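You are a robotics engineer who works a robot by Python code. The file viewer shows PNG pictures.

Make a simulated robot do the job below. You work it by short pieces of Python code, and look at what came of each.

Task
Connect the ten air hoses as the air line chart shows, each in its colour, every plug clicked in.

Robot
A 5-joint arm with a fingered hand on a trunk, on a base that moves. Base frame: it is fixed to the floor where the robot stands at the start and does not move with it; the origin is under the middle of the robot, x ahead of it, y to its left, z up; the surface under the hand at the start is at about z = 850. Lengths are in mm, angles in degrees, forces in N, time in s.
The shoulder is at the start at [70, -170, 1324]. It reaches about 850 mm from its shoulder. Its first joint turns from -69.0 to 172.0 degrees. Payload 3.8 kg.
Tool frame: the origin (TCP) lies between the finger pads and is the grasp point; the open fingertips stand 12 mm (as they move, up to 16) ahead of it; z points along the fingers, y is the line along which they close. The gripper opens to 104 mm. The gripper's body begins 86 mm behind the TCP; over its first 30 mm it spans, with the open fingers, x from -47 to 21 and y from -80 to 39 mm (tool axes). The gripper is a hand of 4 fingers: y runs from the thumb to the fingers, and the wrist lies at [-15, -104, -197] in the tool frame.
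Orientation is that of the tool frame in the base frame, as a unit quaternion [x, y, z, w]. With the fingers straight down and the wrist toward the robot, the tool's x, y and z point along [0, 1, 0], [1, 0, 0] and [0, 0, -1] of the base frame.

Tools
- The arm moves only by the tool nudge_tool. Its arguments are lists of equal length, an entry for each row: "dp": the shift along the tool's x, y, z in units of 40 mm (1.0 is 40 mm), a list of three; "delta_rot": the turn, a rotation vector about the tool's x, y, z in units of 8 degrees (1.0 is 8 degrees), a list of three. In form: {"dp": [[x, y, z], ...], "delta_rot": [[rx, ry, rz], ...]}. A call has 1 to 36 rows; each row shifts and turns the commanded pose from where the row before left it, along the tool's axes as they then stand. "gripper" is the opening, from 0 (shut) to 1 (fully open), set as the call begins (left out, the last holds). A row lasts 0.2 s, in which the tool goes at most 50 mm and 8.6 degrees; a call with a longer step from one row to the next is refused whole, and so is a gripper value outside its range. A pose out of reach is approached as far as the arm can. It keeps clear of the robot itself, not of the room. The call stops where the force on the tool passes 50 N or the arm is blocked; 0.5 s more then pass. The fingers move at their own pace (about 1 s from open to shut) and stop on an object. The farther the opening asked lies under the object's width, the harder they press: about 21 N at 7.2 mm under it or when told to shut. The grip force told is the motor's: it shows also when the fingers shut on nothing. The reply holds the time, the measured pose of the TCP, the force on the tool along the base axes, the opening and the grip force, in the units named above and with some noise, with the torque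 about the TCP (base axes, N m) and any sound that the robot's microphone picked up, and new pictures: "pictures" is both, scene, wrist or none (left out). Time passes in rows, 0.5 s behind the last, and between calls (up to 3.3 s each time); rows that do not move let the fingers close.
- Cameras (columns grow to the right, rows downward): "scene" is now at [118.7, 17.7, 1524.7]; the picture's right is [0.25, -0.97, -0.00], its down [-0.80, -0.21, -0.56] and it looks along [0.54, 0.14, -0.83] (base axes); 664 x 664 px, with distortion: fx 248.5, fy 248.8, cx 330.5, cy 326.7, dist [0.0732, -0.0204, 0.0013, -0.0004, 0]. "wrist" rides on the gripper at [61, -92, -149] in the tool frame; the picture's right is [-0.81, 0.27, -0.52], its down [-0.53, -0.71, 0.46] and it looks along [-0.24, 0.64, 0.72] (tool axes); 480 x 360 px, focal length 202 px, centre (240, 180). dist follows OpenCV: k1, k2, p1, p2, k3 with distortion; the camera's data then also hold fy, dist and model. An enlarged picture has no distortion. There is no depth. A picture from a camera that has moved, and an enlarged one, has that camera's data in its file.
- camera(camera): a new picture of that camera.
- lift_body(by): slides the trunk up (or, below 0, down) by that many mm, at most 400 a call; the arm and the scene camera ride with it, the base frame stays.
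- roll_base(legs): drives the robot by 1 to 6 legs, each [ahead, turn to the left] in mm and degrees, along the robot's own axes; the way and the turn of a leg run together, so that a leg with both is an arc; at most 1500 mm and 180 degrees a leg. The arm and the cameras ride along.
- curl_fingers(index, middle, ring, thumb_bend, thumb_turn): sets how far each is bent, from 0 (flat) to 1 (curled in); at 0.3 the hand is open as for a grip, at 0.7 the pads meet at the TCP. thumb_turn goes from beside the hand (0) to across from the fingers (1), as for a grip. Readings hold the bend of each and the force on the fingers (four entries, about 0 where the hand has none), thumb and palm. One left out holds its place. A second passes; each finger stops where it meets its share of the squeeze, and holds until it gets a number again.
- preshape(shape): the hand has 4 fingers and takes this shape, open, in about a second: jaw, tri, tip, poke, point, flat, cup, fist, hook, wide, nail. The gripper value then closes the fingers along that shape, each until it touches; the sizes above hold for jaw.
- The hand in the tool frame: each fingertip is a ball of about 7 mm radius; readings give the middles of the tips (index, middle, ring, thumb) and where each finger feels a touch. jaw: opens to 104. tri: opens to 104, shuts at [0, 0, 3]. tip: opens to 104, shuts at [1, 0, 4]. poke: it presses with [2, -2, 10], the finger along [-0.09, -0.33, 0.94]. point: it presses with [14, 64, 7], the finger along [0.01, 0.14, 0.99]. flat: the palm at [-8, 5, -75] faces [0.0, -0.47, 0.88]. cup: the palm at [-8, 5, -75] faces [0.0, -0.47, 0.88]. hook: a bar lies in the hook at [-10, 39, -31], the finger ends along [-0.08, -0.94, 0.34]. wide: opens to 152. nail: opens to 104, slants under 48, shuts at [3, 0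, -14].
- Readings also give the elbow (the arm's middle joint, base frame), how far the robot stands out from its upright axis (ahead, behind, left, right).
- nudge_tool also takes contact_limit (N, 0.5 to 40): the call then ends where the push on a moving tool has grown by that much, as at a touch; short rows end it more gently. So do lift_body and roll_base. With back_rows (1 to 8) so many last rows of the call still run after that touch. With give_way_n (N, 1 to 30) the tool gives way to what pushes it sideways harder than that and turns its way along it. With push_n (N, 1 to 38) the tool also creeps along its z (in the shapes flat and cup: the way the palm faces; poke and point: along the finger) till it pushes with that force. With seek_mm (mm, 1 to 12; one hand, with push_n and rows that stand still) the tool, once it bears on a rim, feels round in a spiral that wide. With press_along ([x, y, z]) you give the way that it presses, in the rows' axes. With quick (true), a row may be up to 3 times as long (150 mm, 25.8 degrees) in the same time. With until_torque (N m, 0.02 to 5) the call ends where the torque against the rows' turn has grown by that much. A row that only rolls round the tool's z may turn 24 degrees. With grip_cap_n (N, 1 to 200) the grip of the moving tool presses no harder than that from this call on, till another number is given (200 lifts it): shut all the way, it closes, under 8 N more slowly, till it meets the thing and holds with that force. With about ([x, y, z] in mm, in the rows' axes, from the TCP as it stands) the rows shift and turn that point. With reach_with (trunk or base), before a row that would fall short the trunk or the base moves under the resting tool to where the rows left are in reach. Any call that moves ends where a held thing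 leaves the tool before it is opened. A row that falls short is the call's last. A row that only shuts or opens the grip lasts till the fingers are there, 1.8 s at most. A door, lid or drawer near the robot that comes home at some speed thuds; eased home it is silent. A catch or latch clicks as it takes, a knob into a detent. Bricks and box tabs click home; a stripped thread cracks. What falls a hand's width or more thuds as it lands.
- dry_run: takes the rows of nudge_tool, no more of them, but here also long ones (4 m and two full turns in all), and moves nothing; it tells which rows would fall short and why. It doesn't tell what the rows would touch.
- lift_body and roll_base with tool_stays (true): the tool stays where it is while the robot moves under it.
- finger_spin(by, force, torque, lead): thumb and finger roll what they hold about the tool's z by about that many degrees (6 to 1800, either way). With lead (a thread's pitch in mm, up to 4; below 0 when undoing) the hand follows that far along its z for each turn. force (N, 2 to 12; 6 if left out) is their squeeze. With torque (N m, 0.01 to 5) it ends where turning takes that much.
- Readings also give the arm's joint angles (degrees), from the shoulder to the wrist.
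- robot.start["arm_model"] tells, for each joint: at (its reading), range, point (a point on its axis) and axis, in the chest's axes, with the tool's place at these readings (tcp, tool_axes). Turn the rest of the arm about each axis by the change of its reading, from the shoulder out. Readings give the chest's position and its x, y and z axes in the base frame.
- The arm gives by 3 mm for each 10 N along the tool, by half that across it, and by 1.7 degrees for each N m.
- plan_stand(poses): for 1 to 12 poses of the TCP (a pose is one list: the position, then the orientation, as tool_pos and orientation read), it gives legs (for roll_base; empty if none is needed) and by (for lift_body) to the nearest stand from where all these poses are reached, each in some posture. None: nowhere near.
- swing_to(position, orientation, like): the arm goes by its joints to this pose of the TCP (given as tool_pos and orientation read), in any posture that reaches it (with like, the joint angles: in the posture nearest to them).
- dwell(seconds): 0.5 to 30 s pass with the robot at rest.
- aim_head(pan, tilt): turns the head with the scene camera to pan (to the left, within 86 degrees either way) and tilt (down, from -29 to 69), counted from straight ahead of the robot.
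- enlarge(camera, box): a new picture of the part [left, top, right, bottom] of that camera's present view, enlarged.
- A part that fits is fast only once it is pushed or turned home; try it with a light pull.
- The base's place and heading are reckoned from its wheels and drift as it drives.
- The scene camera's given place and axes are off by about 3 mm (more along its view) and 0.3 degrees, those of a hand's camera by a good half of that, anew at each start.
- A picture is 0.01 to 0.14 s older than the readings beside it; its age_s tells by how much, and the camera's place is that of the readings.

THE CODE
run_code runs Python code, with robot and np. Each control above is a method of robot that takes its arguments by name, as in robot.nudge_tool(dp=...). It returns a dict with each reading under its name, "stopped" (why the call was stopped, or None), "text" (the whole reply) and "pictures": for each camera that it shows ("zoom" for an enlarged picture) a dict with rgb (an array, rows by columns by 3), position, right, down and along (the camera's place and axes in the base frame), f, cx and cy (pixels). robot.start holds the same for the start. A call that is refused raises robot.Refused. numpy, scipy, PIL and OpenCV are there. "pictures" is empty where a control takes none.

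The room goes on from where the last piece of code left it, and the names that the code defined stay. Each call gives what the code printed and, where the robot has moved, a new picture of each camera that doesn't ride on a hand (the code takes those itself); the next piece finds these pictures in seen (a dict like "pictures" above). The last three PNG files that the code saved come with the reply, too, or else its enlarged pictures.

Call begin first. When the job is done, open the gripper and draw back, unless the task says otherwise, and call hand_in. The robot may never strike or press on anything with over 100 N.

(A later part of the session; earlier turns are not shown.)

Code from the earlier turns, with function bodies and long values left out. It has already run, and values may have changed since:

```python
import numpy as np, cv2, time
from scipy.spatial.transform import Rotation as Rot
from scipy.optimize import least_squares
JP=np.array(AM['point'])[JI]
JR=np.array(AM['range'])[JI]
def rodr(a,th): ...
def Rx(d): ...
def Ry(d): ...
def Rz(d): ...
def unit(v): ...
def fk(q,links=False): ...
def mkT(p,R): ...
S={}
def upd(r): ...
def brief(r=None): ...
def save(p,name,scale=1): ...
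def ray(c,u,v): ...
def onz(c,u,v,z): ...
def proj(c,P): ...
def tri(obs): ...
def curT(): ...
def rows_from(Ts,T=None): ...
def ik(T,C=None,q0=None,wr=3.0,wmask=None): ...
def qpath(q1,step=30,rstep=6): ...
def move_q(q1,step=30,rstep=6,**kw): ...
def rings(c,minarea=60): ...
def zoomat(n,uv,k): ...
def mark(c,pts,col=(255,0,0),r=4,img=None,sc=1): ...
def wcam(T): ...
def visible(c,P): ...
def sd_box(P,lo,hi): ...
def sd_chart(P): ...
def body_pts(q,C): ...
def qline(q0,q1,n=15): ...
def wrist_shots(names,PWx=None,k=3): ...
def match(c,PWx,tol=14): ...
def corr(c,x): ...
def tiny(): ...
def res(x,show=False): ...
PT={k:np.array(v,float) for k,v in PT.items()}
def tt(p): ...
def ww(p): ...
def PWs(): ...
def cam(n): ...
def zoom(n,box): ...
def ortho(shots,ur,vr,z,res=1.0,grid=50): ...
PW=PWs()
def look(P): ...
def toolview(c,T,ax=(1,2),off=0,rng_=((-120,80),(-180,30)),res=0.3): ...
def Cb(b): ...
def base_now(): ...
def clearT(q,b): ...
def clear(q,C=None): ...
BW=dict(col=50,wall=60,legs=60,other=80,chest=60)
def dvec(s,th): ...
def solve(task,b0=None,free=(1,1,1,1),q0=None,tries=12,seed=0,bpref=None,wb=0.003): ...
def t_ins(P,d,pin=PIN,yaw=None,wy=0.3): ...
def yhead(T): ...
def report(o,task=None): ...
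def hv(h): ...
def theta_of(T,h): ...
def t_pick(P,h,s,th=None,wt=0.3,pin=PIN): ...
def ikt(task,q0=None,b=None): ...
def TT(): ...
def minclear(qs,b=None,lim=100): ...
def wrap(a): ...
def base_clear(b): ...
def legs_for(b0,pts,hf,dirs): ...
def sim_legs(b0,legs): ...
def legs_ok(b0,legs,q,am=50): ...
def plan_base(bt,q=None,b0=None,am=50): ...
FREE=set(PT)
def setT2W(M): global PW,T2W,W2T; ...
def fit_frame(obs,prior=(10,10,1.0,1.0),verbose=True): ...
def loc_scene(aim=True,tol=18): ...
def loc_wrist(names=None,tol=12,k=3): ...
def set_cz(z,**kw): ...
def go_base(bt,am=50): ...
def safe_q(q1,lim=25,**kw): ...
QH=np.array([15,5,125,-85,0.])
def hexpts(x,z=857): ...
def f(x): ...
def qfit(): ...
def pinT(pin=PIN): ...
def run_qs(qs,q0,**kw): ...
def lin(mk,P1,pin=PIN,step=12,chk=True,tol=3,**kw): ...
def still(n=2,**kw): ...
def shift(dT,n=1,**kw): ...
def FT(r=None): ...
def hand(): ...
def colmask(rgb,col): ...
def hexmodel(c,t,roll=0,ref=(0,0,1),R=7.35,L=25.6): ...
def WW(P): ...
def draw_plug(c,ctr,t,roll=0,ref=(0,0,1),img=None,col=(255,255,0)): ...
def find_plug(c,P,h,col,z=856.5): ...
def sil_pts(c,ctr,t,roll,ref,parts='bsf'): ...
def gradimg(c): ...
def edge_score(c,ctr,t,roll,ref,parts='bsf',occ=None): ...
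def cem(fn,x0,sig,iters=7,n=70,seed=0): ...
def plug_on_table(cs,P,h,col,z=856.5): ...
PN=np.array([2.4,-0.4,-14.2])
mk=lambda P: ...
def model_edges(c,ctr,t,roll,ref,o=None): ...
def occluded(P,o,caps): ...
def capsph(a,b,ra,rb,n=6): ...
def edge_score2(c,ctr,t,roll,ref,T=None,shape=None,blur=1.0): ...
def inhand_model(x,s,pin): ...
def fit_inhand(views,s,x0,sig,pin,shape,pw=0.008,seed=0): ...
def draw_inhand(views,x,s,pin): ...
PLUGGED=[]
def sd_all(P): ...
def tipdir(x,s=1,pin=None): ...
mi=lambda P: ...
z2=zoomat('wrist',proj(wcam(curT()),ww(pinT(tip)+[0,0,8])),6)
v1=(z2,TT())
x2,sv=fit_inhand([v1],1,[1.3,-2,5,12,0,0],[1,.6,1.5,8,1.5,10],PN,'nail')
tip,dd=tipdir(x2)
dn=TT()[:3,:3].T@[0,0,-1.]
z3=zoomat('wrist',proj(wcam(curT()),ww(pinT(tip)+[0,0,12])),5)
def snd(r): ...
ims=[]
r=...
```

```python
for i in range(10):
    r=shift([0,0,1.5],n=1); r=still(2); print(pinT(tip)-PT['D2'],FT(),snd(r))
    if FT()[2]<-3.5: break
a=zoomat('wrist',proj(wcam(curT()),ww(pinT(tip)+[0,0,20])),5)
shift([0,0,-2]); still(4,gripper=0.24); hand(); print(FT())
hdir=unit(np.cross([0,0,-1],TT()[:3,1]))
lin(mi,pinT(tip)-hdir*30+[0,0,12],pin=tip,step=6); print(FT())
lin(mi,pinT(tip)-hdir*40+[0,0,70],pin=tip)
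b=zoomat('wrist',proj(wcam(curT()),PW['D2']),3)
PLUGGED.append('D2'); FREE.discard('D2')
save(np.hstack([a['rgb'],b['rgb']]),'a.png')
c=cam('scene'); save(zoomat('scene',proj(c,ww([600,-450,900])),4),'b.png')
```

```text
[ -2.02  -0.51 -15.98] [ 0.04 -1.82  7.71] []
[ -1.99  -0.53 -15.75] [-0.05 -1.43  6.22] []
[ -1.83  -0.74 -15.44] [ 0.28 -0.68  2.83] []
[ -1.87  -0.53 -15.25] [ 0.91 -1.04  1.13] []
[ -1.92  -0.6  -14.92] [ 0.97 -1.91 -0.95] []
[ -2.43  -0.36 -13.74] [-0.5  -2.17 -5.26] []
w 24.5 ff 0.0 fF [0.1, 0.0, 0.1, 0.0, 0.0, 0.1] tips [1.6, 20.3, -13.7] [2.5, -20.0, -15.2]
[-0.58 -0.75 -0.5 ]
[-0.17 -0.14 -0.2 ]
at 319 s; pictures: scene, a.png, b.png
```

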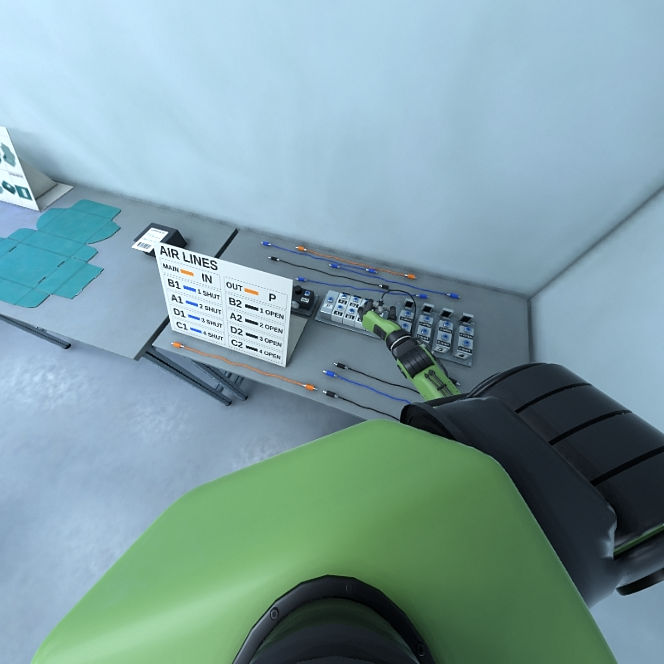

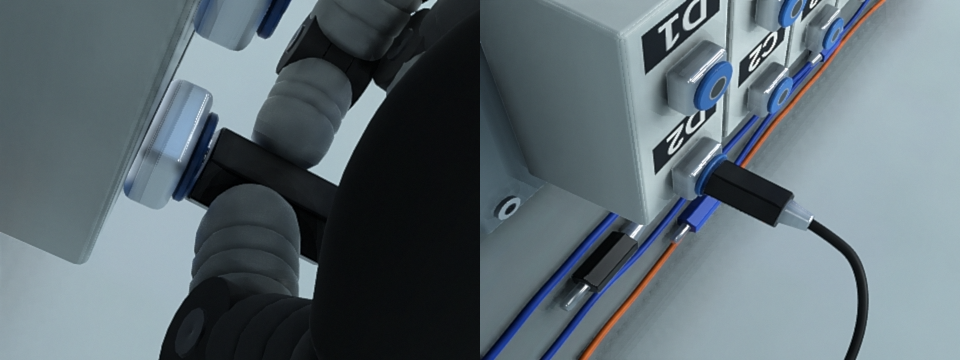

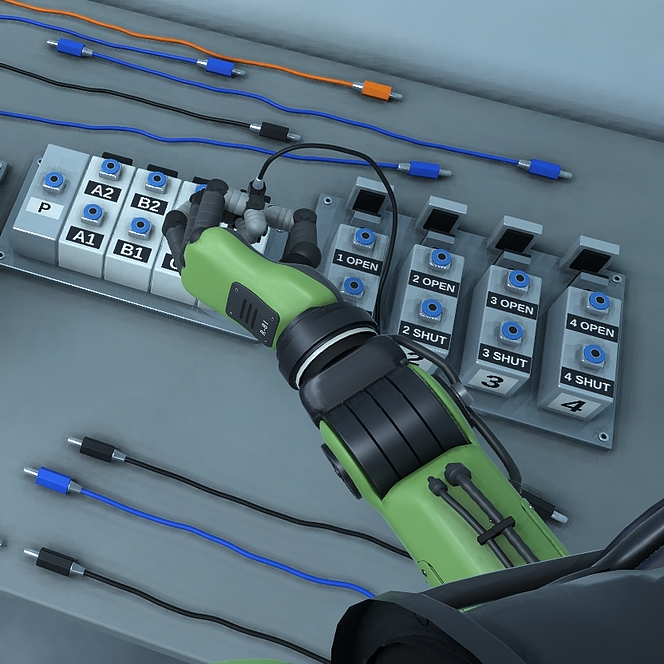

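```python
lin(mi,np.array([600,-230,1040.]),pin=tip,step=25); print(pinT(tip))
k1=zoomat('wrist',proj(wcam(curT()),ww([660,-67,915])),4)
c=look(ww([600,-400,880])); k2=zoomat('scene',proj(c,ww([660,-67,915])),10)
def markT(c,pts,img=None,col=(255,0,0)): return mark(c,proj(c,WW(pts)),col,img=img)
ring=lambda z,r=14:[[662+r*np.cos(a),-66.7+r*np.sin(a),z] for a in np.radians(np.arange(0,360,45))]
save(np.hstack([markT(k1,ring(925),markT(k1,ring(915)),(255,255,0)),markT(k2,ring(925),markT(k2,ring(915)),(255,255,0))[150:510,100:560]]),'a.png',1.3)
def overview(name='b.png',ur=(300,950),vr=(-860,100),res=1.0,z=857):
    c=cam('scene'); sh=[]
    for u in (ur[0]+(ur[1]-ur[0])*f for f in (.25,.75)):
        for v in (vr[0]+(vr[1]-vr[0])*f for f in (.17,.5,.83)): sh.append(zoomat('scene',proj(c,ww([u,v,857])),3.5))
    save(ortho(sh,ur,vr,z,res),name); return sh
sh=overview()
```

```text
[ 601.62 -229.84 1039.95]
at 322 s; pictures: scene, a.png, b.png
```

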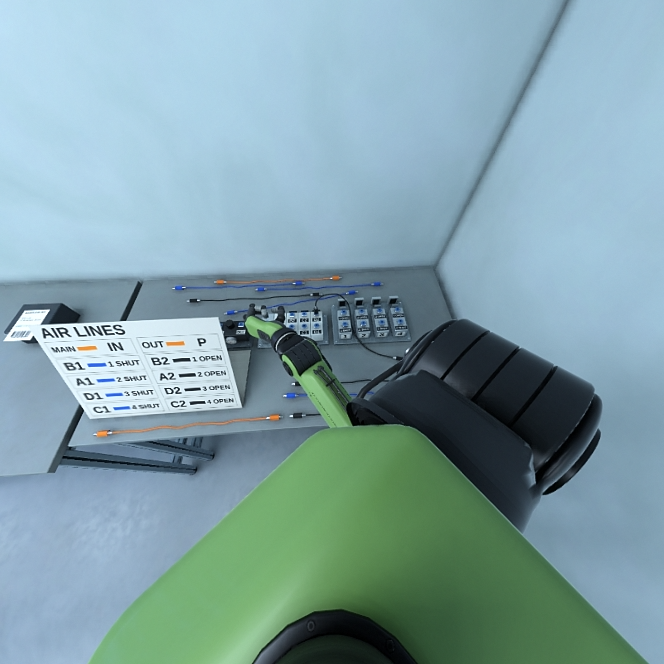

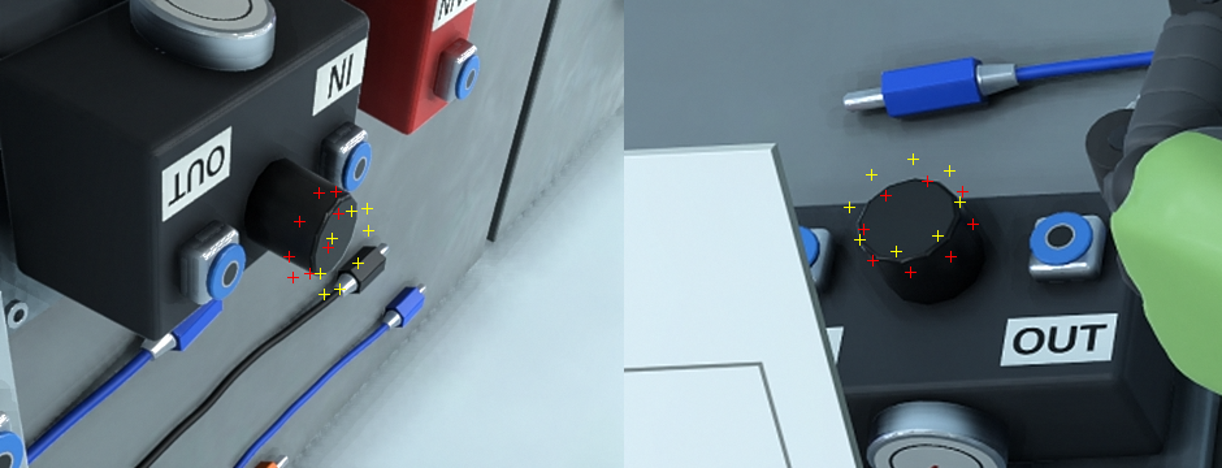

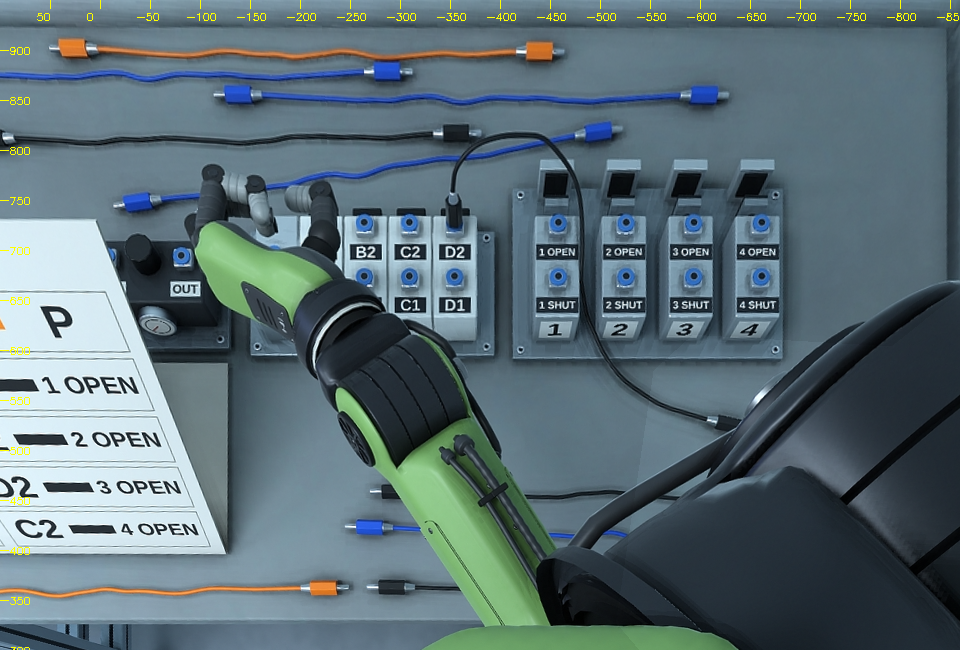

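```python
lib13 = r'''
PN=np.array([2.8,-1.2,-14.0])
XN=np.array([4.0,-1.0,4.8,11,0,0])
def tipdir(x):
    c,d,ref=inhand_model(x,1,PN); return c+26*d,d
TIPN,DN=tipdir(XN)
def t_port(name,yaw=None,wy=0.3,dz=-13): return t_ins(PT[name]+[0,0,dz],DN,pin=TIPN,yaw=yaw,wy=wy)
def t_grab(P,h,th=12,wt=0.25): return t_pick(np.array([P[0],P[1],858.5]),h,1,th,wt=wt,pin=PN)
QLO=np.array([-55,-18,14,-110,-166]); QHI=np.array([150,100,136,108,166])
WANT={'arm-table':40,'arm-blocks':40,'arm-chart':45,'arm-wall':50,'hand-table':-2,'hand-blocks':4,'hand-chart':30,'hand-wall':20,'self':10}
def msolve(tasks,bpref=None,tries=8,seed=0,wb=0.004,inits=None,fixed=False):
    rg=np.random.default_rng(seed); bpref=base_now() if bpref is None else np.array(bpref,float); n=len(tasks); out=[]
    blo=np.array([-200,-520,-100.]); bhi=np.array([330,200,120.])
    if fixed: blo=bpref[:3]-.02; bhi=bpref[:3]+.02
    lo=np.r_[blo,np.tile(np.r_[1130,JR[:,0]],n)]; hi=np.r_[bhi,np.tile(np.r_[1480,JR[:,1]],n)]
    def one(task,b,q):
        c,T=clearT(q,b); bc=base_clear(b)
        return np.r_[task(T)*3,[max(0,WANT[k]-c[k])*.4 for k in WANT],[max(0,BW[k]-bc[k])*.5 for k in BW],np.maximum(0,QLO-q),np.maximum(0,q-QHI),(b[3]-bpref[3])*.002]
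    def f(x): return np.r_[np.concatenate([one(t,np.r_[x[:3],x[3+6*i]],x[4+6*i:9+6*i]) for i,t in enumerate(tasks)]),(x[:3]-bpref[:3])*wb*np.array([1,1,4])]
    for it in range(tries):
        b=bpref[:3].copy() if (it<2 or fixed) else np.clip(bpref[:3]+rg.normal(size=3)*[100,150,30],blo+1,bhi-1); x=list(b)
        for t in tasks:
            cand=[]
            for k in range(5):
                q0=np.array([rg.uniform(-20,70),rg.uniform(-10,40),rg.uniform(20,120),rg.uniform(-110,0),rg.uniform(-165,165)]); cz=rg.uniform(1250,1470)
                q,e=ikt(t,q0,np.r_[b,cz]); cand.append((np.sum(one(t,np.r_[b,cz],q)**2),cz,q))
            e,cz,q=min(cand,key=lambda c:c[0]); x+= [cz]+list(q)
        s=least_squares(f,np.clip(x,lo+.005,hi-.005),bounds=(lo,hi),x_scale=np.r_[8,8,1,np.tile([8,1,1,1,1,1],n)],max_nfev=50)
        out.append((s.cost,s.x[:3],[(s.x[3+6*i],s.x[4+6*i:9+6*i]) for i in range(n)]))
    out.sort(key=lambda o:o[0]); return out
def mreport(out,tasks,k=2):
    last=None; cnt=0
    for cst,b,L in out:
        key=np.concatenate([q for _,q in L])
        if last is not None and np.abs(key-last).max()<8: continue
        last=key; cnt+=1
        for t,(cz,q) in zip(tasks,L): report((cst,np.r_[b,cz],q),t)
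        print()
        if cnt>=k: break
'''
open('lib13.py','w').write(lib13); exec(lib13)
src=open('lib12.py').read().replace("sd_box(P,[648,-80,850],[674,-54,922])","sd_box(P,[649,-78,850],[671,-55,921])").replace("PLUGGED=[]\n","")
open('lib12.py','w').write(src); exec(src)
t=time.time()
tasks=[t_grab([527,-628],-100),t_port('3O',80,0.1)]
o=msolve(tasks,bpref=[50,-400,10,1380]); mreport(o,tasks,3); print(time.time()-t)
```

```text
cost 2.2 b [  32. -104.   15. 1212.] q [  56.   47.   13. -111.  161.] yh 170 err 0.3 {'hand-table': 0} {}
cost 2.2 b [  32. -104.   15. 1194.] q [-12.  71.  64.  35. -14.] yh 76 err 0.4 {'hand-blocks': 9} {'chest': 61}

cost 4.2 b [  29.  -89.   19. 1187.] q [  57.   53.   13. -111.  158.] yh 170 err 0.5 {'hand-table': 0} {'chest': 60}
cost 4.2 b [  29.  -89.   19. 1223.] q [-11.  68.  53.  44. -16.] yh 77 err 0.4 {'hand-blocks': 9} {}

cost 8.5 b [  18. -124.   17. 1216.] q [  56.   46.   13. -111.  163.] yh 170 err 0.5 {'hand-table': 0} {}
cost 8.5 b [  18. -124.   17. 1247.] q [ -8.  62.  65.  24. -21.] yh 69 err 1.1 {'hand-blocks': 8} {}

18.19903874397278
at 322 s; pictures: none, as the robot has not moved
```

```python
QHI0=QHI.copy(); QHI=np.array([150,100,136,108,-100])
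for th in (0,12,24):
    tasks=[t_grab([527,-628],-100,th)]
    o=msolve(tasks,bpref=[0,-400,-10,1380],tries=8); mreport(o,tasks,1)
QHI=QHI0
```

```text
cost 0.3 b [  27. -488.  -12. 1292.] q [  59.  -15.   14. -110. -166.] yh 170 err 0.1 {'hand-table': 0} {'wall': 60}

cost 0.0 b [  17. -421.    5. 1354.] q [  50.    5.   19. -108. -166.] yh 170 err 0.0 {'hand-table': 0} {}

cost 0.1 b [  22. -396.   16. 1378.] q [  42.   15.   24. -109. -160.] yh 170 err 0.0 {'hand-table': 0} {}
at 322 s; pictures: none, as the robot has not moved
```

```python
QHI=np.array([150,100,136,108,70])
tasks=[t_grab([527,-628],-100,20),t_port('3O',70,0.05)]
o=msolve(tasks,bpref=[20,-405,12,1380],tries=4); mreport(o,tasks,1)
bt=o[0][1]; (czp,qp),(czi,qi)=o[0][2]
set_cz(1478); safe_q(QH); go_base(bt); loc_scene(); print(base_now())
o=msolve(tasks,fixed=True,tries=2); mreport(o,tasks,1); (czp,qp),(czi,qi)=o[0][2]
sh=overview(ur=(330,750),vr=(-860,-200))
```

```text
cost 0.3 b [  60. -488.   14. 1428.] q [  43.    4.   14.  -99. -154.] yh 170 err 0.0 {'hand-table': 0} {'wall': 60}
cost 0.3 b [  60. -488.   14. 1344.] q [  0.   6.  91. -10. -77.] yh 65 err 0.2 {'hand-blocks': 8} {'wall': 60}

Traceback (most recent call last):
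  File "code58", line 6, in <module>
    set_cz(1478); safe_q(QH); go_base(bt); loc_scene(); print(base_now())
                  ~~~~~~^^^^
RuntimeError: path not clear {'hand-chart': 44, 'self': -31}
at 323 s; pictures: scene
```

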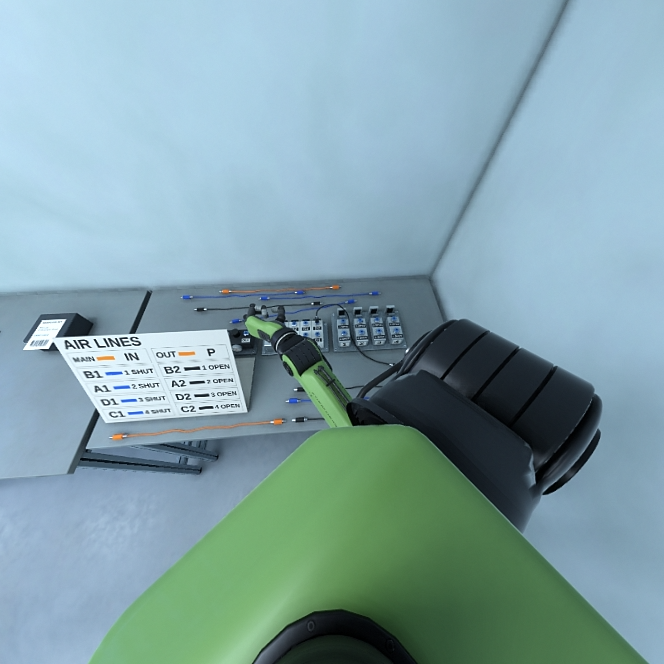

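```python
lib14 = r'''
def clearT(q,b):
    A,H,T=body_pts(q,Cb(b)); out={}
    B=np.vstack([A,H]); n=len(A)
    for k,v in sd_all(B[:,:3]).items():
        v=v-B[:,3]; out['arm-'+k]=float(v[:n].min()); out['hand-'+k]=float(v[n:].min())
    M=np.linalg.inv(Cb(b)); L=B[4:,:3]@M[:3,:3].T+M[:3,3]
    out['self']=float((np.minimum(sd_box(L,[-20,-100,-230],[180,100,60]),sd_box(L,[-250,-125,-1300],[-30,125,0]))-B[4:,3]).min())
    return out,T
def safe_q(q1,lim=25,**kw):
    m=minclear(qline(S['q'],q1,20))
    if any(v<lim for k,v in m.items() if k!='self') or m.get('self',99)<-25: raise RuntimeError('path not clear %s'%m)
    r=move_q(q1,**kw)
    if r['stopped']: brief(); raise RuntimeError('arm stopped')
    return r
'''
open('lib14.py','w').write(lib14); exec(lib14)
print(S['q'],minclear(qline(S['q'],QH)))
safe_q([5,15,115,-45,-30]); safe_q(QH); go_base(bt); loc_scene(); print(base_now())
o=msolve(tasks,fixed=True,tries=2); mreport(o,tasks,1); (czp,qp),(czi,qi)=o[0][2]
sh=overview(ur=(330,750),vr=(-860,-200))
```

```text
[-11.1  -5.6 114.7 -23.1 -90.5] {'hand-chart': 44, 'self': 3}
legs [[0.0, 10.0], [-121.0, 0.0], [0.0, -37.0], [61.0, 0.0], [0.0, 3.0]]
base [  62.38 -489.93   13.92 1477.6 ]
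frame: n 24 shift [-1.27  0.7  -0.05  0.1 ] rms 0.05
[  62.51 -489.45   13.83 1478.85]
cost 0.8 b [  63. -489.   14. 1430.] q [  43.    4.   14.  -98. -153.] yh 170 err 0.0 {'hand-table': 0} {'wall': 59}
cost 0.8 b [  63. -489.   14. 1422.] q [  3.   4.  71.   7. -79.] yh 65 err 0.2 {'hand-blocks': 8} {'wall': 59}
at 334 s; pictures: scene, b.png
```

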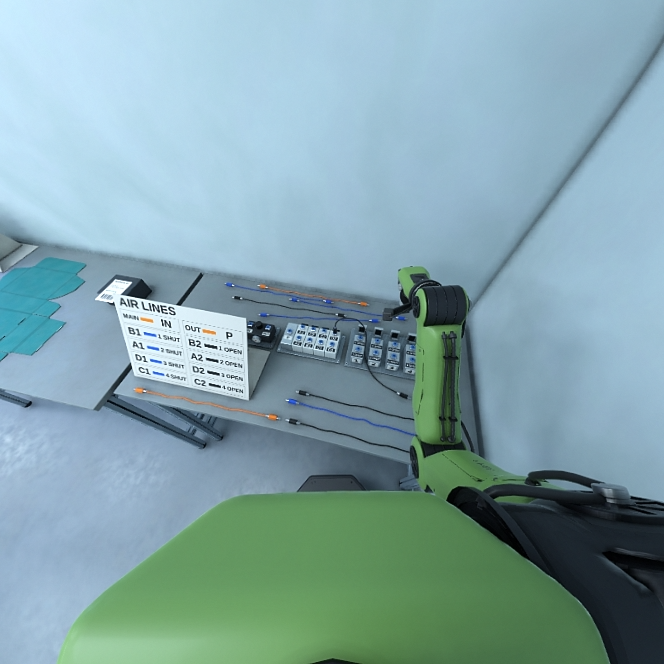

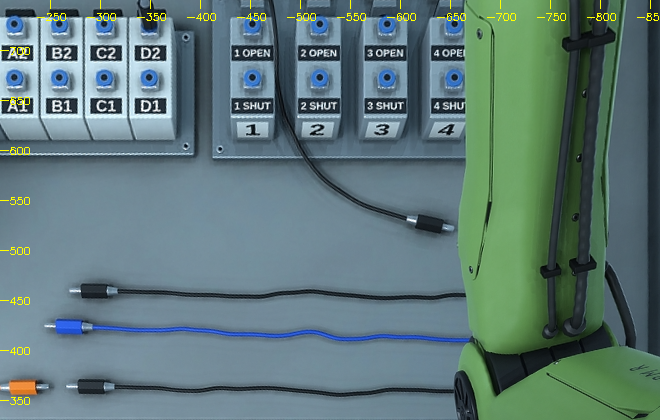

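```python
lib15 = r'''
def plug_on_table(cs,P,h,col=None,z=856.5,sig=(3,3,8)):
    x0=[P[0],P[1],h]
    if col:
        fp=find_plug(cs[0],np.array([P[0],P[1],z]),h,col,z)
        if fp and np.linalg.norm(fp[0][:2]-np.array(P[:2]))<25: x0=[fp[0][0],fp[0][1],fp[1]]; sig=(1.2,1.2,5)
    mk=lambda bl:(lambda x:np.mean([edge_score2(c,np.array([x[0],x[1],z]),hv(x[2]),0,(0,0,1),blur=bl) for c in cs]))
    x,s=cem(mk(3.0),x0,sig,iters=5,n=70); x,s=cem(mk(1.2),x,[.4,.4,1.5],iters=5,n=50)
    return np.array([x[0],x[1],z]),x[2],s
def wz(P,k=5): return zoomat('wrist',proj(wcam(curT()),ww(P)),k)
def scene_plug(P,h,col,c=None):
    c=c or cam('scene'); P=np.array([P[0],P[1],856.5]); z=zoomat('scene',proj(c,ww(P)),12)
    Pp,h,s=plug_on_table([z],P,h,col); print('scene plug',Pp,round(h,1),round(s,2))
    return Pp,h,draw_plug(z,Pp,hv(h))
G={}
def hover(P,h,th,q0=None,back=35,up=55,via=(),wt=0.03):
    G.update(P=np.array(P,float),h=h,th=th)
    q,e=ikt(t_pick(np.array([P[0],P[1],858+up])-hv(h)*back,h,1,th,wt=wt,pin=PN),q0)
    print('hover q',q,'err %.1f'%e)
    if e>12: raise RuntimeError('hover out of reach')
    for v in via: safe_q(v)
    safe_q(q,lim=12); still(2,gripper=0.25)
def wrist_plug(col,k=5):
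    z=wz(G['P'],k); Pp,h,s=plug_on_table([z],G['P'],G['h'],col); print('wrist plug',Pp,round(h,1),round(s,2),'moved',Pp-G['P'])
    G.update(P=Pp,h=h); return draw_plug(z,Pp,hv(h))
def descend(ax=4.0,tilt=0):
    P,h=G['P'],G['h']; Pg=P-hv(h)*ax; G['Pg']=Pg
    mk=lambda p:t_pick(p,h,1,G['th'],wt=0.03,pin=PN); G['mk']=mk
    lin(mk,Pg+[0,0,28],pin=PN,tol=4); lin(mk,Pg+[0,0,9],pin=PN,step=6,tol=4,contact_limit=5)
    if S['r']['stopped']: brief(); raise RuntimeError('early touch')
    print('above',pinT(PN)-Pg,'theta %.1f'%np.degrees(np.arctan2(TT()[:3,2]@hv(h),-TT()[2,2])),'y',TT()[:3,1],'want',hv(h-90))
    lin(mk,Pg+[0,0,-4],pin=PN,step=1.2,contact_limit=2.5,chk=False,tol=4)
    dn=TT()[:3,:3].T@[0,0,-1.]; r=still(4,push_n=3.5,press_along=dn.tolist())
    print('down',pinT(PN)-Pg,FT(),r['finger forces'],r.get('touch'))
def close():
    dn=TT()[:3,:3].T@[0,0,-1.]
    r=still(10,push_n=3.5,press_along=dn.tolist(),gripper=0.0,grip_cap_n=6); hand()
    T=TT(); G['c0']=np.linalg.inv(T)[:3]@np.r_[G['P'],1]; G['d0']=T[:3,:3].T@hv(G['h'])
    r=lin(G['mk'],pinT(PN)+[0,0,14],pin=PN,step=5,chk=False,tol=4); hand()
    if r['stopped']: brief(); raise RuntimeError('lift stopped')
def squeeze(n=6,goal=18):
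    for i in range(n):
        r=still(5,gripper=0.0,grip_cap_n=200); print('  sq',r['width'],r['finger_force'],r.get('touch'))
        if r['finger_force']>goal or r['stopped']: break
def measure(x0=None,sig=(1.5,.5,1.2,7,1.5,8),k=6):
    x0=XN if x0 is None else x0
    z=wz(pinT(PN+dvec(1,10)*10+[0,0,5]),k); v=(z,TT()); x,s=fit_inhand([v],1,x0,sig,PN,'nail'); G['x']=x; G['tip'],G['d']=tipdir(x)
    print('inhand',x,'score %.2f'%s,'tip',G['tip']); G['v']=v
    return draw_inhand([v],x,1,PN)[0]
def show(*ims,name='a.png',sc=1):
    ims=[i['rgb'] if isinstance(i,dict) else i for i in ims]
    ims=[cv2.resize(i,(int(i.shape[1]*360/i.shape[0]),360),interpolation=cv2.INTER_AREA) for i in ims]
    save(np.hstack(ims),name,sc)
'''
open('lib15.py','w').write(lib15); exec(lib15)
Pp,h,i1=scene_plug([527,-630],-103,'black')
hover(Pp,h,20,q0=qp,via=[[30,4,70,-75,-150]])
set_cz(czp); hover(Pp,h,20,q0=qp)
i2=wrist_plug('black'); show(i1,i2)
```

```text
scene plug [ 526.97 -628.53  856.5 ] -102.1 0.62
hover q [  46.03    1.38   10.37  -95.96 -149.5 ] err 2.2
Traceback (most recent call last):
  File "code60", line 58, in <module>
    hover(Pp,h,20,q0=qp,via=[[30,4,70,-75,-150]])
    ~~~~~^^^^^^^^^^^^^^^^^^^^^^^^^^^^^^^^^^^^^^^^
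RuntimeError: path not clear {'hand-table': 46, 'hand-blocks': -2, 'self': 42}
at 340 s; pictures: scene, 402_zoom.png
```

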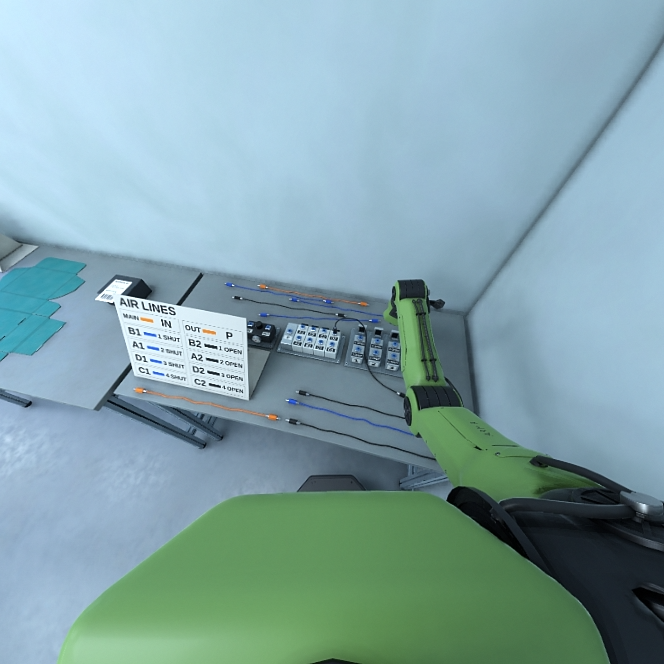

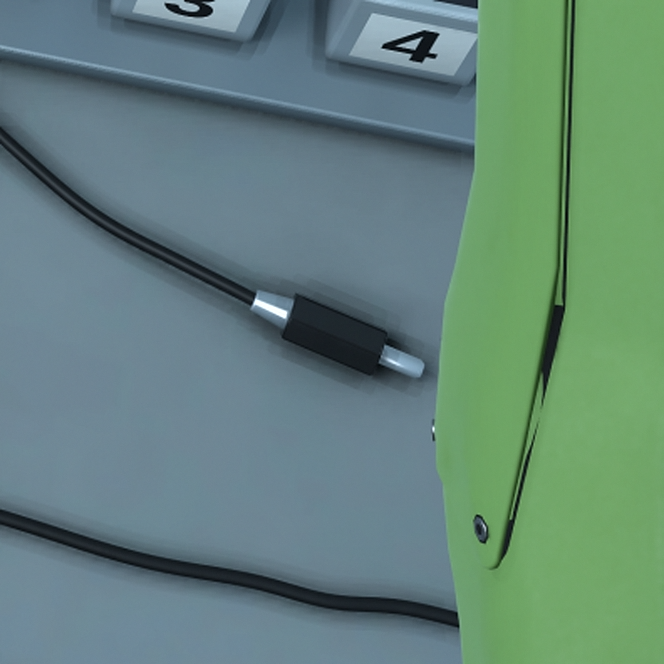

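```python
lib16 = r'''
def hover(P,h,th,q0=None,back=35,up=55,via=(),wt=0.03,high=150,cz=None):
    G.update(P=np.array([P[0],P[1],856.5],float),h=h,th=th)
    mk=lambda p:t_pick(p,h,1,th,wt=wt,pin=PN)
    Ph=np.array([P[0],P[1],858.])-hv(h)*back
    for v in via: safe_q(v)
    if high:
        q,e=ikt(mk(Ph+[0,0,high]),q0); print('high q',q,'err %.1f'%e); safe_q(q,lim=20,gripper=0.25)
    if cz is not None:
        if pinT(PN)[2]-(S['C'][2,3]-cz)<858+up-3: raise RuntimeError('trunk would go too low')
        set_cz(cz)
    q,e=ikt(mk(Ph+[0,0,up])); print('hover q',q,'err %.1f'%e)
    if e>15: raise RuntimeError('hover out of reach')
    safe_q(q,lim=12); still(2,gripper=0.25)
'''
open('lib16.py','w').write(lib16); exec(lib16)
hover(Pp,h,20,q0=qp,cz=czp-10)
i2=wrist_plug('black'); show(i1,i2)
```

```text
high q [  56.34    1.39    2.   -111.   -141.26] err 9.2
hover q [  53.94    1.38    2.   -103.47 -144.97] err 4.9
wrist plug [ 527.18 -630.76  856.5 ] -102.5 0.56 moved [ 0.21 -2.23  0.  ]
at 346 s; pictures: scene, a.png
```

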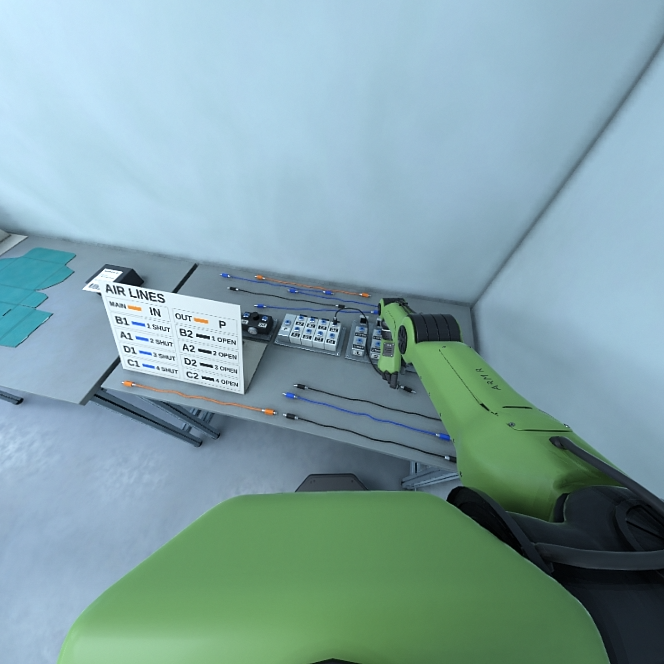

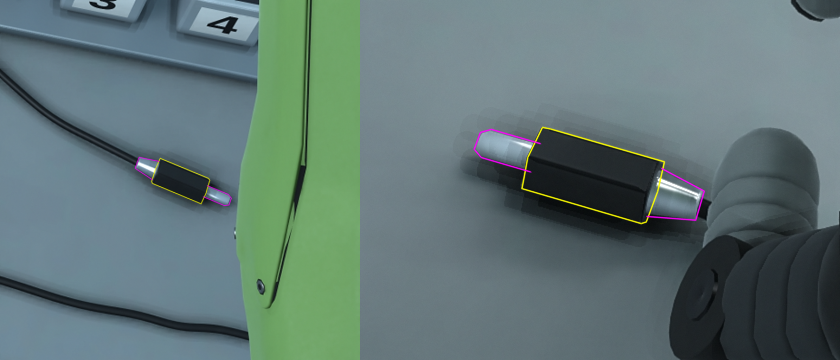

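```python
print(S['q'],base_now())
for cz in (1420,1400,1380,1360,1340):
    b=base_now(); b[3]=cz
    print(cz,[ikt(t_pick(G['P']-hv(G['h'])*4+[0,0,dz],G['h'],1,20,wt=0.03,pin=PN),qp,b) for dz in (2,28)])
```

```text
[  53.6    1.4    2.7 -103.8 -145.2] [  62.57 -489.8    13.83 1421.05]
1420 [(array([  43.57,    4.02,   14.7 , -100.62, -150.05]), np.float64(0.06926071925891103)), (array([  51.22,    4.24,    2.  ,  -99.13, -148.56]), np.float64(3.4704066631152375))]
1400 [(array([  50.81,    4.22,    2.  ,  -97.83, -149.05]), np.float64(2.6612697987490095)), (array([  52.57,    4.32,    2.  , -103.4 , -146.83]), np.float64(6.094181159448375))]
1380 [(array([  52.18,    4.3 ,    2.  , -102.14, -147.36]), np.float64(5.318536076478489)), (array([  53.87,    4.39,    2.  , -107.54, -144.94]), np.float64(8.612488354479485))]
1360 [(array([  53.49,    4.37,    2.  , -106.31, -145.52]), np.float64(7.867564963939667)), (array([  55.12,    4.46,    2.  , -111.56, -142.89]), np.float64(11.033090326866734))]
1340 [(array([  54.75,    4.44,    2.  , -110.37, -143.52]), np.float64(10.3167947831116)), (array([  56.31,    4.51,    2.  , -115.  , -139.65]), np.float64(13.455649863573178))]
at 346 s; pictures: none, as the robot has not moved
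```

```python
for cz in (1440,1430,1420,1410,1400):
    b=base_now(); b[3]=cz
    print(cz,[ikt(t_pick(G['P']-hv(G['h'])*4+[0,0,dz],G['h'],1,20,wt=0.03,pin=PN),np.array([35,4,35,-112,-150.]),b) for dz in (2,16)])
print([(e,np.linalg.norm(np.array(fk([40,0,e,0,0],True)[1][3])-JP[1]).round(1)) for e in (2,5,10,15,20,30)])
```

```text
1440 [(array([  44.53,    3.98,    9.4 ,  -93.18, -151.62]), np.float64(2.7418863703471374)), (array([  45.62,    4.04,    9.28,  -96.38, -150.61]), np.float64(0.703221686244527))]
1430 [(array([  45.31,    4.02,    9.32,  -95.48, -150.91]), np.float64(1.2778852498743913)), (array([  40.94,    4.  ,   21.07, -104.47, -149.86]), np.float64(0.07713057756101842))]
1420 [(array([  43.57,    4.02,   14.7 , -100.62, -150.05]), np.float64(0.06926071925891168)), (array([  37.78,    4.02,   29.55, -109.93, -149.65]), np.float64(0.0867161116601719))]
1410 [(array([  38.81,    4.  ,   26.67, -108.03, -149.72]), np.float64(0.08356669857524116)), (array([  35.87,    4.05,   35.33, -113.89, -149.54]), np.float64(0.09276739578130849))]
1400 [(array([  36.55,    4.04,   33.2 , -112.4 , -149.58]), np.float64(0.0905767106071447)), (array([  38.05,    4.08,   32.08, -115.  , -148.12]), np.float64(2.1932354913959213))]
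[(2, np.float64(624.0)), (5, np.float64(625.1)), (10, np.float64(625.9)), (15, np.float64(625.5)), (20, np.float64(624.0)), (30, np.float64(617.4))]
at 346 s; pictures: none, as the robot has not moved
```

```python
b=base_now(); b[3]=1414; Pg=G['P']-hv(G['h'])*4
qg,e=ikt(t_pick(Pg+[0,0,12],G['h'],1,20,wt=0.03,pin=PN),np.array([35,4,35,-112,-150.]),b); print(qg,e)
set_cz(1465); safe_q(qg,lim=12); print(S['q'],pinT(PN)-Pg)
def descend(ax=4.0,first=True):
    P,h=G['P'],G['h']; Pg=P-hv(h)*ax; G['Pg']=Pg
    mk=lambda p:t_pick(p,h,1,G['th'],wt=0.03,pin=PN); G['mk']=mk
    if first: lin(mk,Pg+[0,0,28],pin=PN,tol=4)
    lin(mk,Pg+[0,0,9],pin=PN,step=6,tol=4,contact_limit=5)
    if S['r']['stopped']: brief(); raise RuntimeError('early touch')
    print('above',pinT(PN)-Pg,'theta %.1f'%np.degrees(np.arctan2(TT()[:3,2]@hv(h),-TT()[2,2])),'y',TT()[:3,1],'want',hv(h-90))
    lin(mk,Pg+[0,0,-4],pin=PN,step=1.2,contact_limit=2.5,chk=False,tol=4)
    dn=TT()[:3,:3].T@[0,0,-1.]; r=still(4,push_n=3.5,press_along=dn.tolist())
    print('down',pinT(PN)-Pg,FT(),r['finger forces'],r.get('touch'))
if S['q'][2]>20:
    set_cz(S['C'][2,3]-(pinT(PN)[2]-Pg[2]-13),contact_limit=5); print(S['q'],pinT(PN)-Pg,S['r']['stopped'])
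    descend(first=False)
show(wz(G['P'],4))
```

```text
[  37.34    4.02   30.84 -110.79 -149.62] 0.08809669440228275
[  37.1    4.    31.5 -111.1 -149.6] [-0.73 -0.19 64.55]
[  37.5    4.    30.3 -110.4 -149.7] [-0.6  -0.44 12.44] None
above [0.   2.35 9.94] theta 22.8 y [-0.98  0.22 -0.  ] want [-0.98  0.22  0.  ]
down [0.07 0.99 0.55] [0.22 0.26 2.52] [0.8, 0.0, 0.0, 0.0, 2.6, 0.1] [[-2.2, 15.7, -7.7], None, None, [-2.1, -23.6, -6.9]]
at 356 s; pictures: scene, a.png
```

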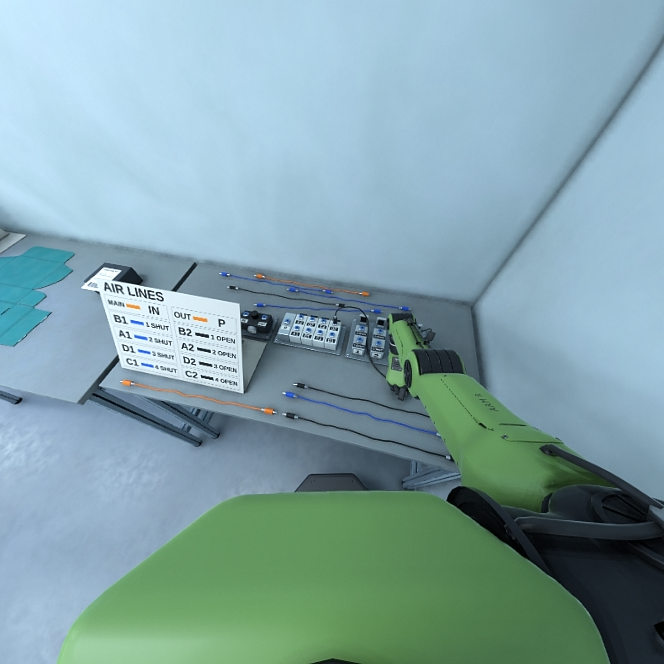

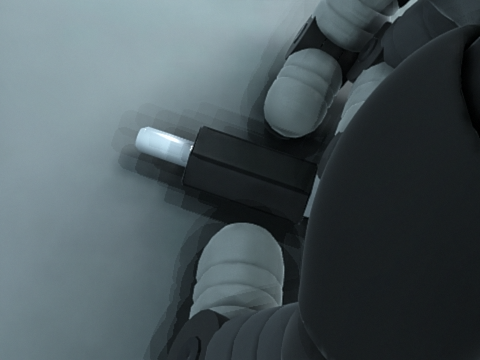

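```python
close(); i1=measure([5,-1,2,20,0,0]); squeeze(8); i2=measure(G['x']); show(i1,i2)
```

```text
w 10.4 ff 5.9 fF [6.6, 0.0, 0.0, 0.0, 6.6, 0.1] tips [4.5, 9.8, -13.7] [4.3, -13.5, -15.8]
w 10.1 ff 2.9 fF [2.8, 0.0, 0.1, 0.1, 2.7, 0.1] tips [3.2, 10.4, -13.6] [3.0, -13.0, -15.2]
inhand [ 4.15 -0.9   2.91 24.79  0.48  5.42] score 0.52 tip [28.94 -1.85  1.29]
  sq 6.8 9.5 [[2.4, 4.8, -10.4], None, None, [4.1, -8.1, -11.3]]
  sq 6.4 9.6 [[5.3, 4.7, -8.9], None, None, [5.5, -7.9, -10.2]]
  sq 6.4 9.5 [[4.8, 5.4, -8.8], None, None, [5.7, -7.8, -10.9]]
  sq 7.2 9.6 [[2.9, 5.5, -10.6], None, None, [3.7, -8.2, -11.5]]
  sq 7.3 9.3 [[3.1, 5.0, -9.2], None, None, [3.6, -7.6, -10.7]]
  sq 7.3 10.1 [[2.7, 4.6, -9.6], None, None, [3.6, -8.6, -11.1]]
  sq 7.3 9.5 [[2.5, 5.5, -10.3], None, None, [4.3, -7.4, -11.1]]
  sq 7.3 9.5 [[2.7, 5.4, -9.5], None, None, [3.4, -8.3, -10.6]]
inhand [ 3.85 -1.29  4.31 12.65  1.54 -0.08] score 0.49 tip [30.97 -1.69 -3.26]
at 369 s; pictures: scene, a.png
```

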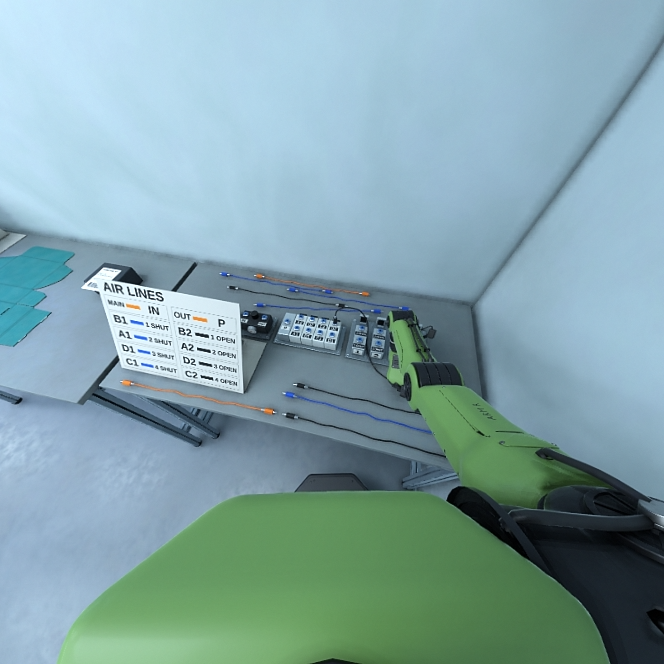

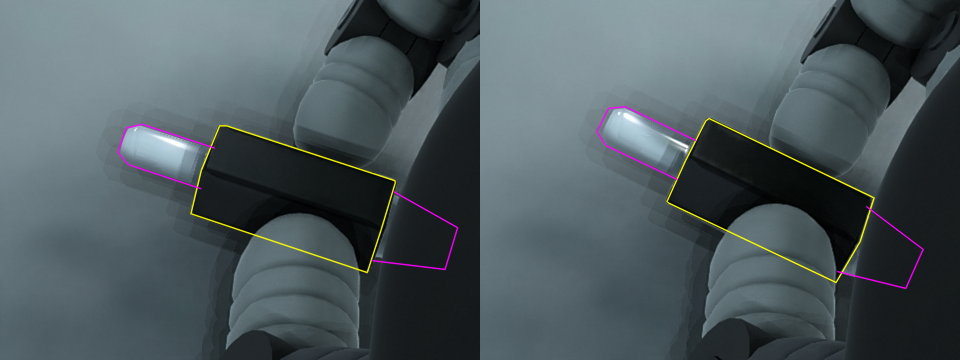

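```python
lib17 = r'''
def q_at(P,q0=None,d=None,tip=None,b=None):
    return ikt(t_ins(np.array(P,float),G['d'] if d is None else d,pin=G['tip'] if tip is None else tip),q0,b)
def trace(qs,anchor=None,b=None,n=5):
    b=base_now() if b is None else b
    for a,c in zip(qs,qs[1:]):
        L=qline(np.array(a,float),np.array(c,float),n); Ts=[Cb(b)@fk(q) for q in L]
        R=[T[:3,:3]@(G['tip']-49*G['d'])+T[:3,3] for T in Ts]
        print(' '.join('(%d,%d,%d)'%tuple(p) for p in R),'| maxdist',None if anchor is None else round(max(np.linalg.norm(p-PT[anchor]-[0,0,37]) for p in R)),minclear(qline(np.array(a,float),np.array(c,float),15),b))
'''
open('lib17.py','w').write(lib17); exec(lib17)
set_cz(1478); hand()
q1=np.array([30,2,60,-100,-140.])
q2,e=q_at([660,-560,1060],q0=np.array([3,4,91,-20,-79.])); print(q2,e)
trace([S['q'],q1,q2],'D2')
trace([S['q'],q2],'D2')
```

```text
w 7.3 ff 10.1 fF [10.0, 0.1, 0.0, 0.0, 9.3, 0.0] tips [3.2, 8.6, -14.2] [4.1, -13.9, -14.6]
[ -3.97   2.31 102.68 -19.71 -81.21] 2.2360363485069357e-06
(533,-609,924) (560,-598,926) (586,-587,932) (610,-576,944) (632,-565,960) | maxdist 299 {'hand-table': 70, 'hand-blocks': 36, 'self': 34}
(632,-565,960) (665,-563,955) (684,-560,982) (684,-559,1035) (660,-560,1109) | maxdist 262 {'hand-table': 71, 'hand-blocks': 13, 'self': 24}
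(533,-609,924) (597,-599,885) (653,-583,908) (679,-567,987) (660,-560,1109) | maxdist 299 {'hand-table': 9, 'hand-blocks': -24, 'self': 29}
at 370 s; pictures: scene
```

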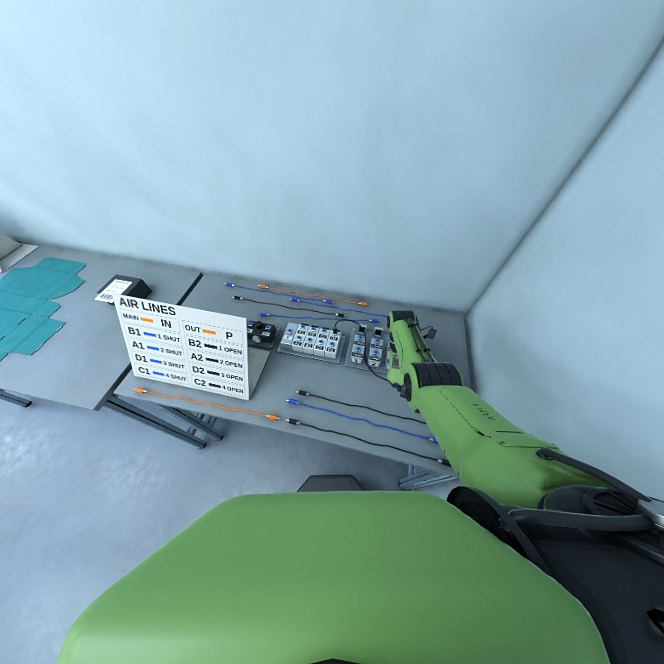

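```python
lib18 = r'''
def carry_plan(pts,qend,turn=(0,1),pin=None,n=None,b=None,q0=None):
    """pin point follows the polyline pts (from where it is, to where qend puts it); wrist turns between fractions turn"""
    pin=PN if pin is None else pin; C=Cb(base_now() if b is None else b); q0=qfit() if q0 is None else q0
    pos=lambda q:(lambda T:T[:3,:3]@pin+T[:3,3])(C@fk(q))
    L=np.array([pos(q0)]+[np.array(p,float) for p in pts]+[pos(qend)]); s=np.r_[0,np.cumsum(np.linalg.norm(np.diff(L,axis=0),axis=1))]
    pit=lambda q:q[0]+q[2]+q[3]
    n=n or int(max(s[-1]/18,abs(qend[4]-q0[4])/4/(turn[1]-turn[0]),abs(pit(qend)-pit(q0))/4/(turn[1]-turn[0]),4))+1
    qs=[]; q=q0; em=0
    for i in range(1,n+1):
        f=i/n; P=np.array([np.interp(f*s[-1],s,L[:,k]) for k in range(3)]); g=np.clip((f-turn[0])/(turn[1]-turn[0]),0,1)
        a=pit(q0)+(pit(qend)-pit(q0))*g; ro=q0[4]+(qend[4]-q0[4])*g
        lo=JR[:,0]+[1,1,16,2,1]; hi=JR[:,1]-2
        r=least_squares(lambda x:np.r_[pos(x)-P,.7*(pit(x)-a),3*(x[4]-ro)],np.clip(q,lo+.01,hi-.01),bounds=(lo,hi)); q=r.x; qs.append(q); em=max(em,np.linalg.norm(r.fun[:3]))
    qs[-1]=np.array(qend,float)
    out=[]; prev=q0
    for q in qs:
        A,B=fk(prev),fk(q); m=int(max(np.linalg.norm(A[:3,3]-B[:3,3])/28,np.degrees(Rot.from_matrix(A[:3,:3].T@B[:3,:3]).magnitude())/6.5))+1
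        out+=[prev+(q-prev)*(k+1)/m for k in range(m)]; prev=q
    return out,q0,em
def carry(pts,qend,turn=(0,1),anchor=None,lim=15,go=True,**kw):
    qs,q0,em=carry_plan(pts,qend,turn); m=minclear(qs); C=Cb(base_now())
    ad=0 if anchor is None else max(np.linalg.norm((C@fk(q))[:3]@np.r_[PN-20*DN,1]-PT[anchor]-[0,0,37]) for q in qs)
    print('carry rows',len(qs),'poserr %.0f'%em,'anchor %.0f'%ad,m)
    if any(v<lim for k,v in m.items() if k!='self') or m.get('self',99)<-25 or ad>365 or em>40: raise RuntimeError('carry not ok')
    if go:
        r=run_qs(qs,q0,**kw)
        if r['stopped']: brief(); raise RuntimeError('carry stopped')
def sview(P=(660,-450,920),k=4): 
    c=cam('scene'); return zoomat('scene',proj(c,ww(P)),k)
'''
open('lib18.py','w').write(lib18); exec(lib18)
q2,e=q_at([680,-570,1080],q0=np.array([3,4,91,-20,-79.]))
carry([[540,-610,1000],[600,-590,1080]],q2,turn=(0.15,1),anchor='D2'); hand()
i1=sview()
mi=lambda P:t_ins(np.array(P,float),G['d'],pin=G['tip'])
lin(mi,[800,-560,1040],pin=G['tip'],step=15); i2=sview()
lin(mi,[790,-560,950],pin=G['tip'],step=15); i3=sview(); hand()
show(i1,i2,i3,sc=1.2)
```

```text
carry rows 47 poserr 19 anchor 295 {'hand-table': 80, 'hand-blocks': 52, 'self': 29}
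w 5.6 ff 9.9 fF [9.5, 0.0, 0.1, 0.1, 9.1, 0.0] tips [4.4, 8.7, -12.8] [4.3, -13.3, -14.1]
w 5.7 ff 9.5 fF [9.0, 0.1, 0.1, 0.0, 8.5, 0.1] tips [4.4, 8.7, -12.8] [5.0, -12.9, -15.3]
at 385 s; pictures: scene, a.png
```

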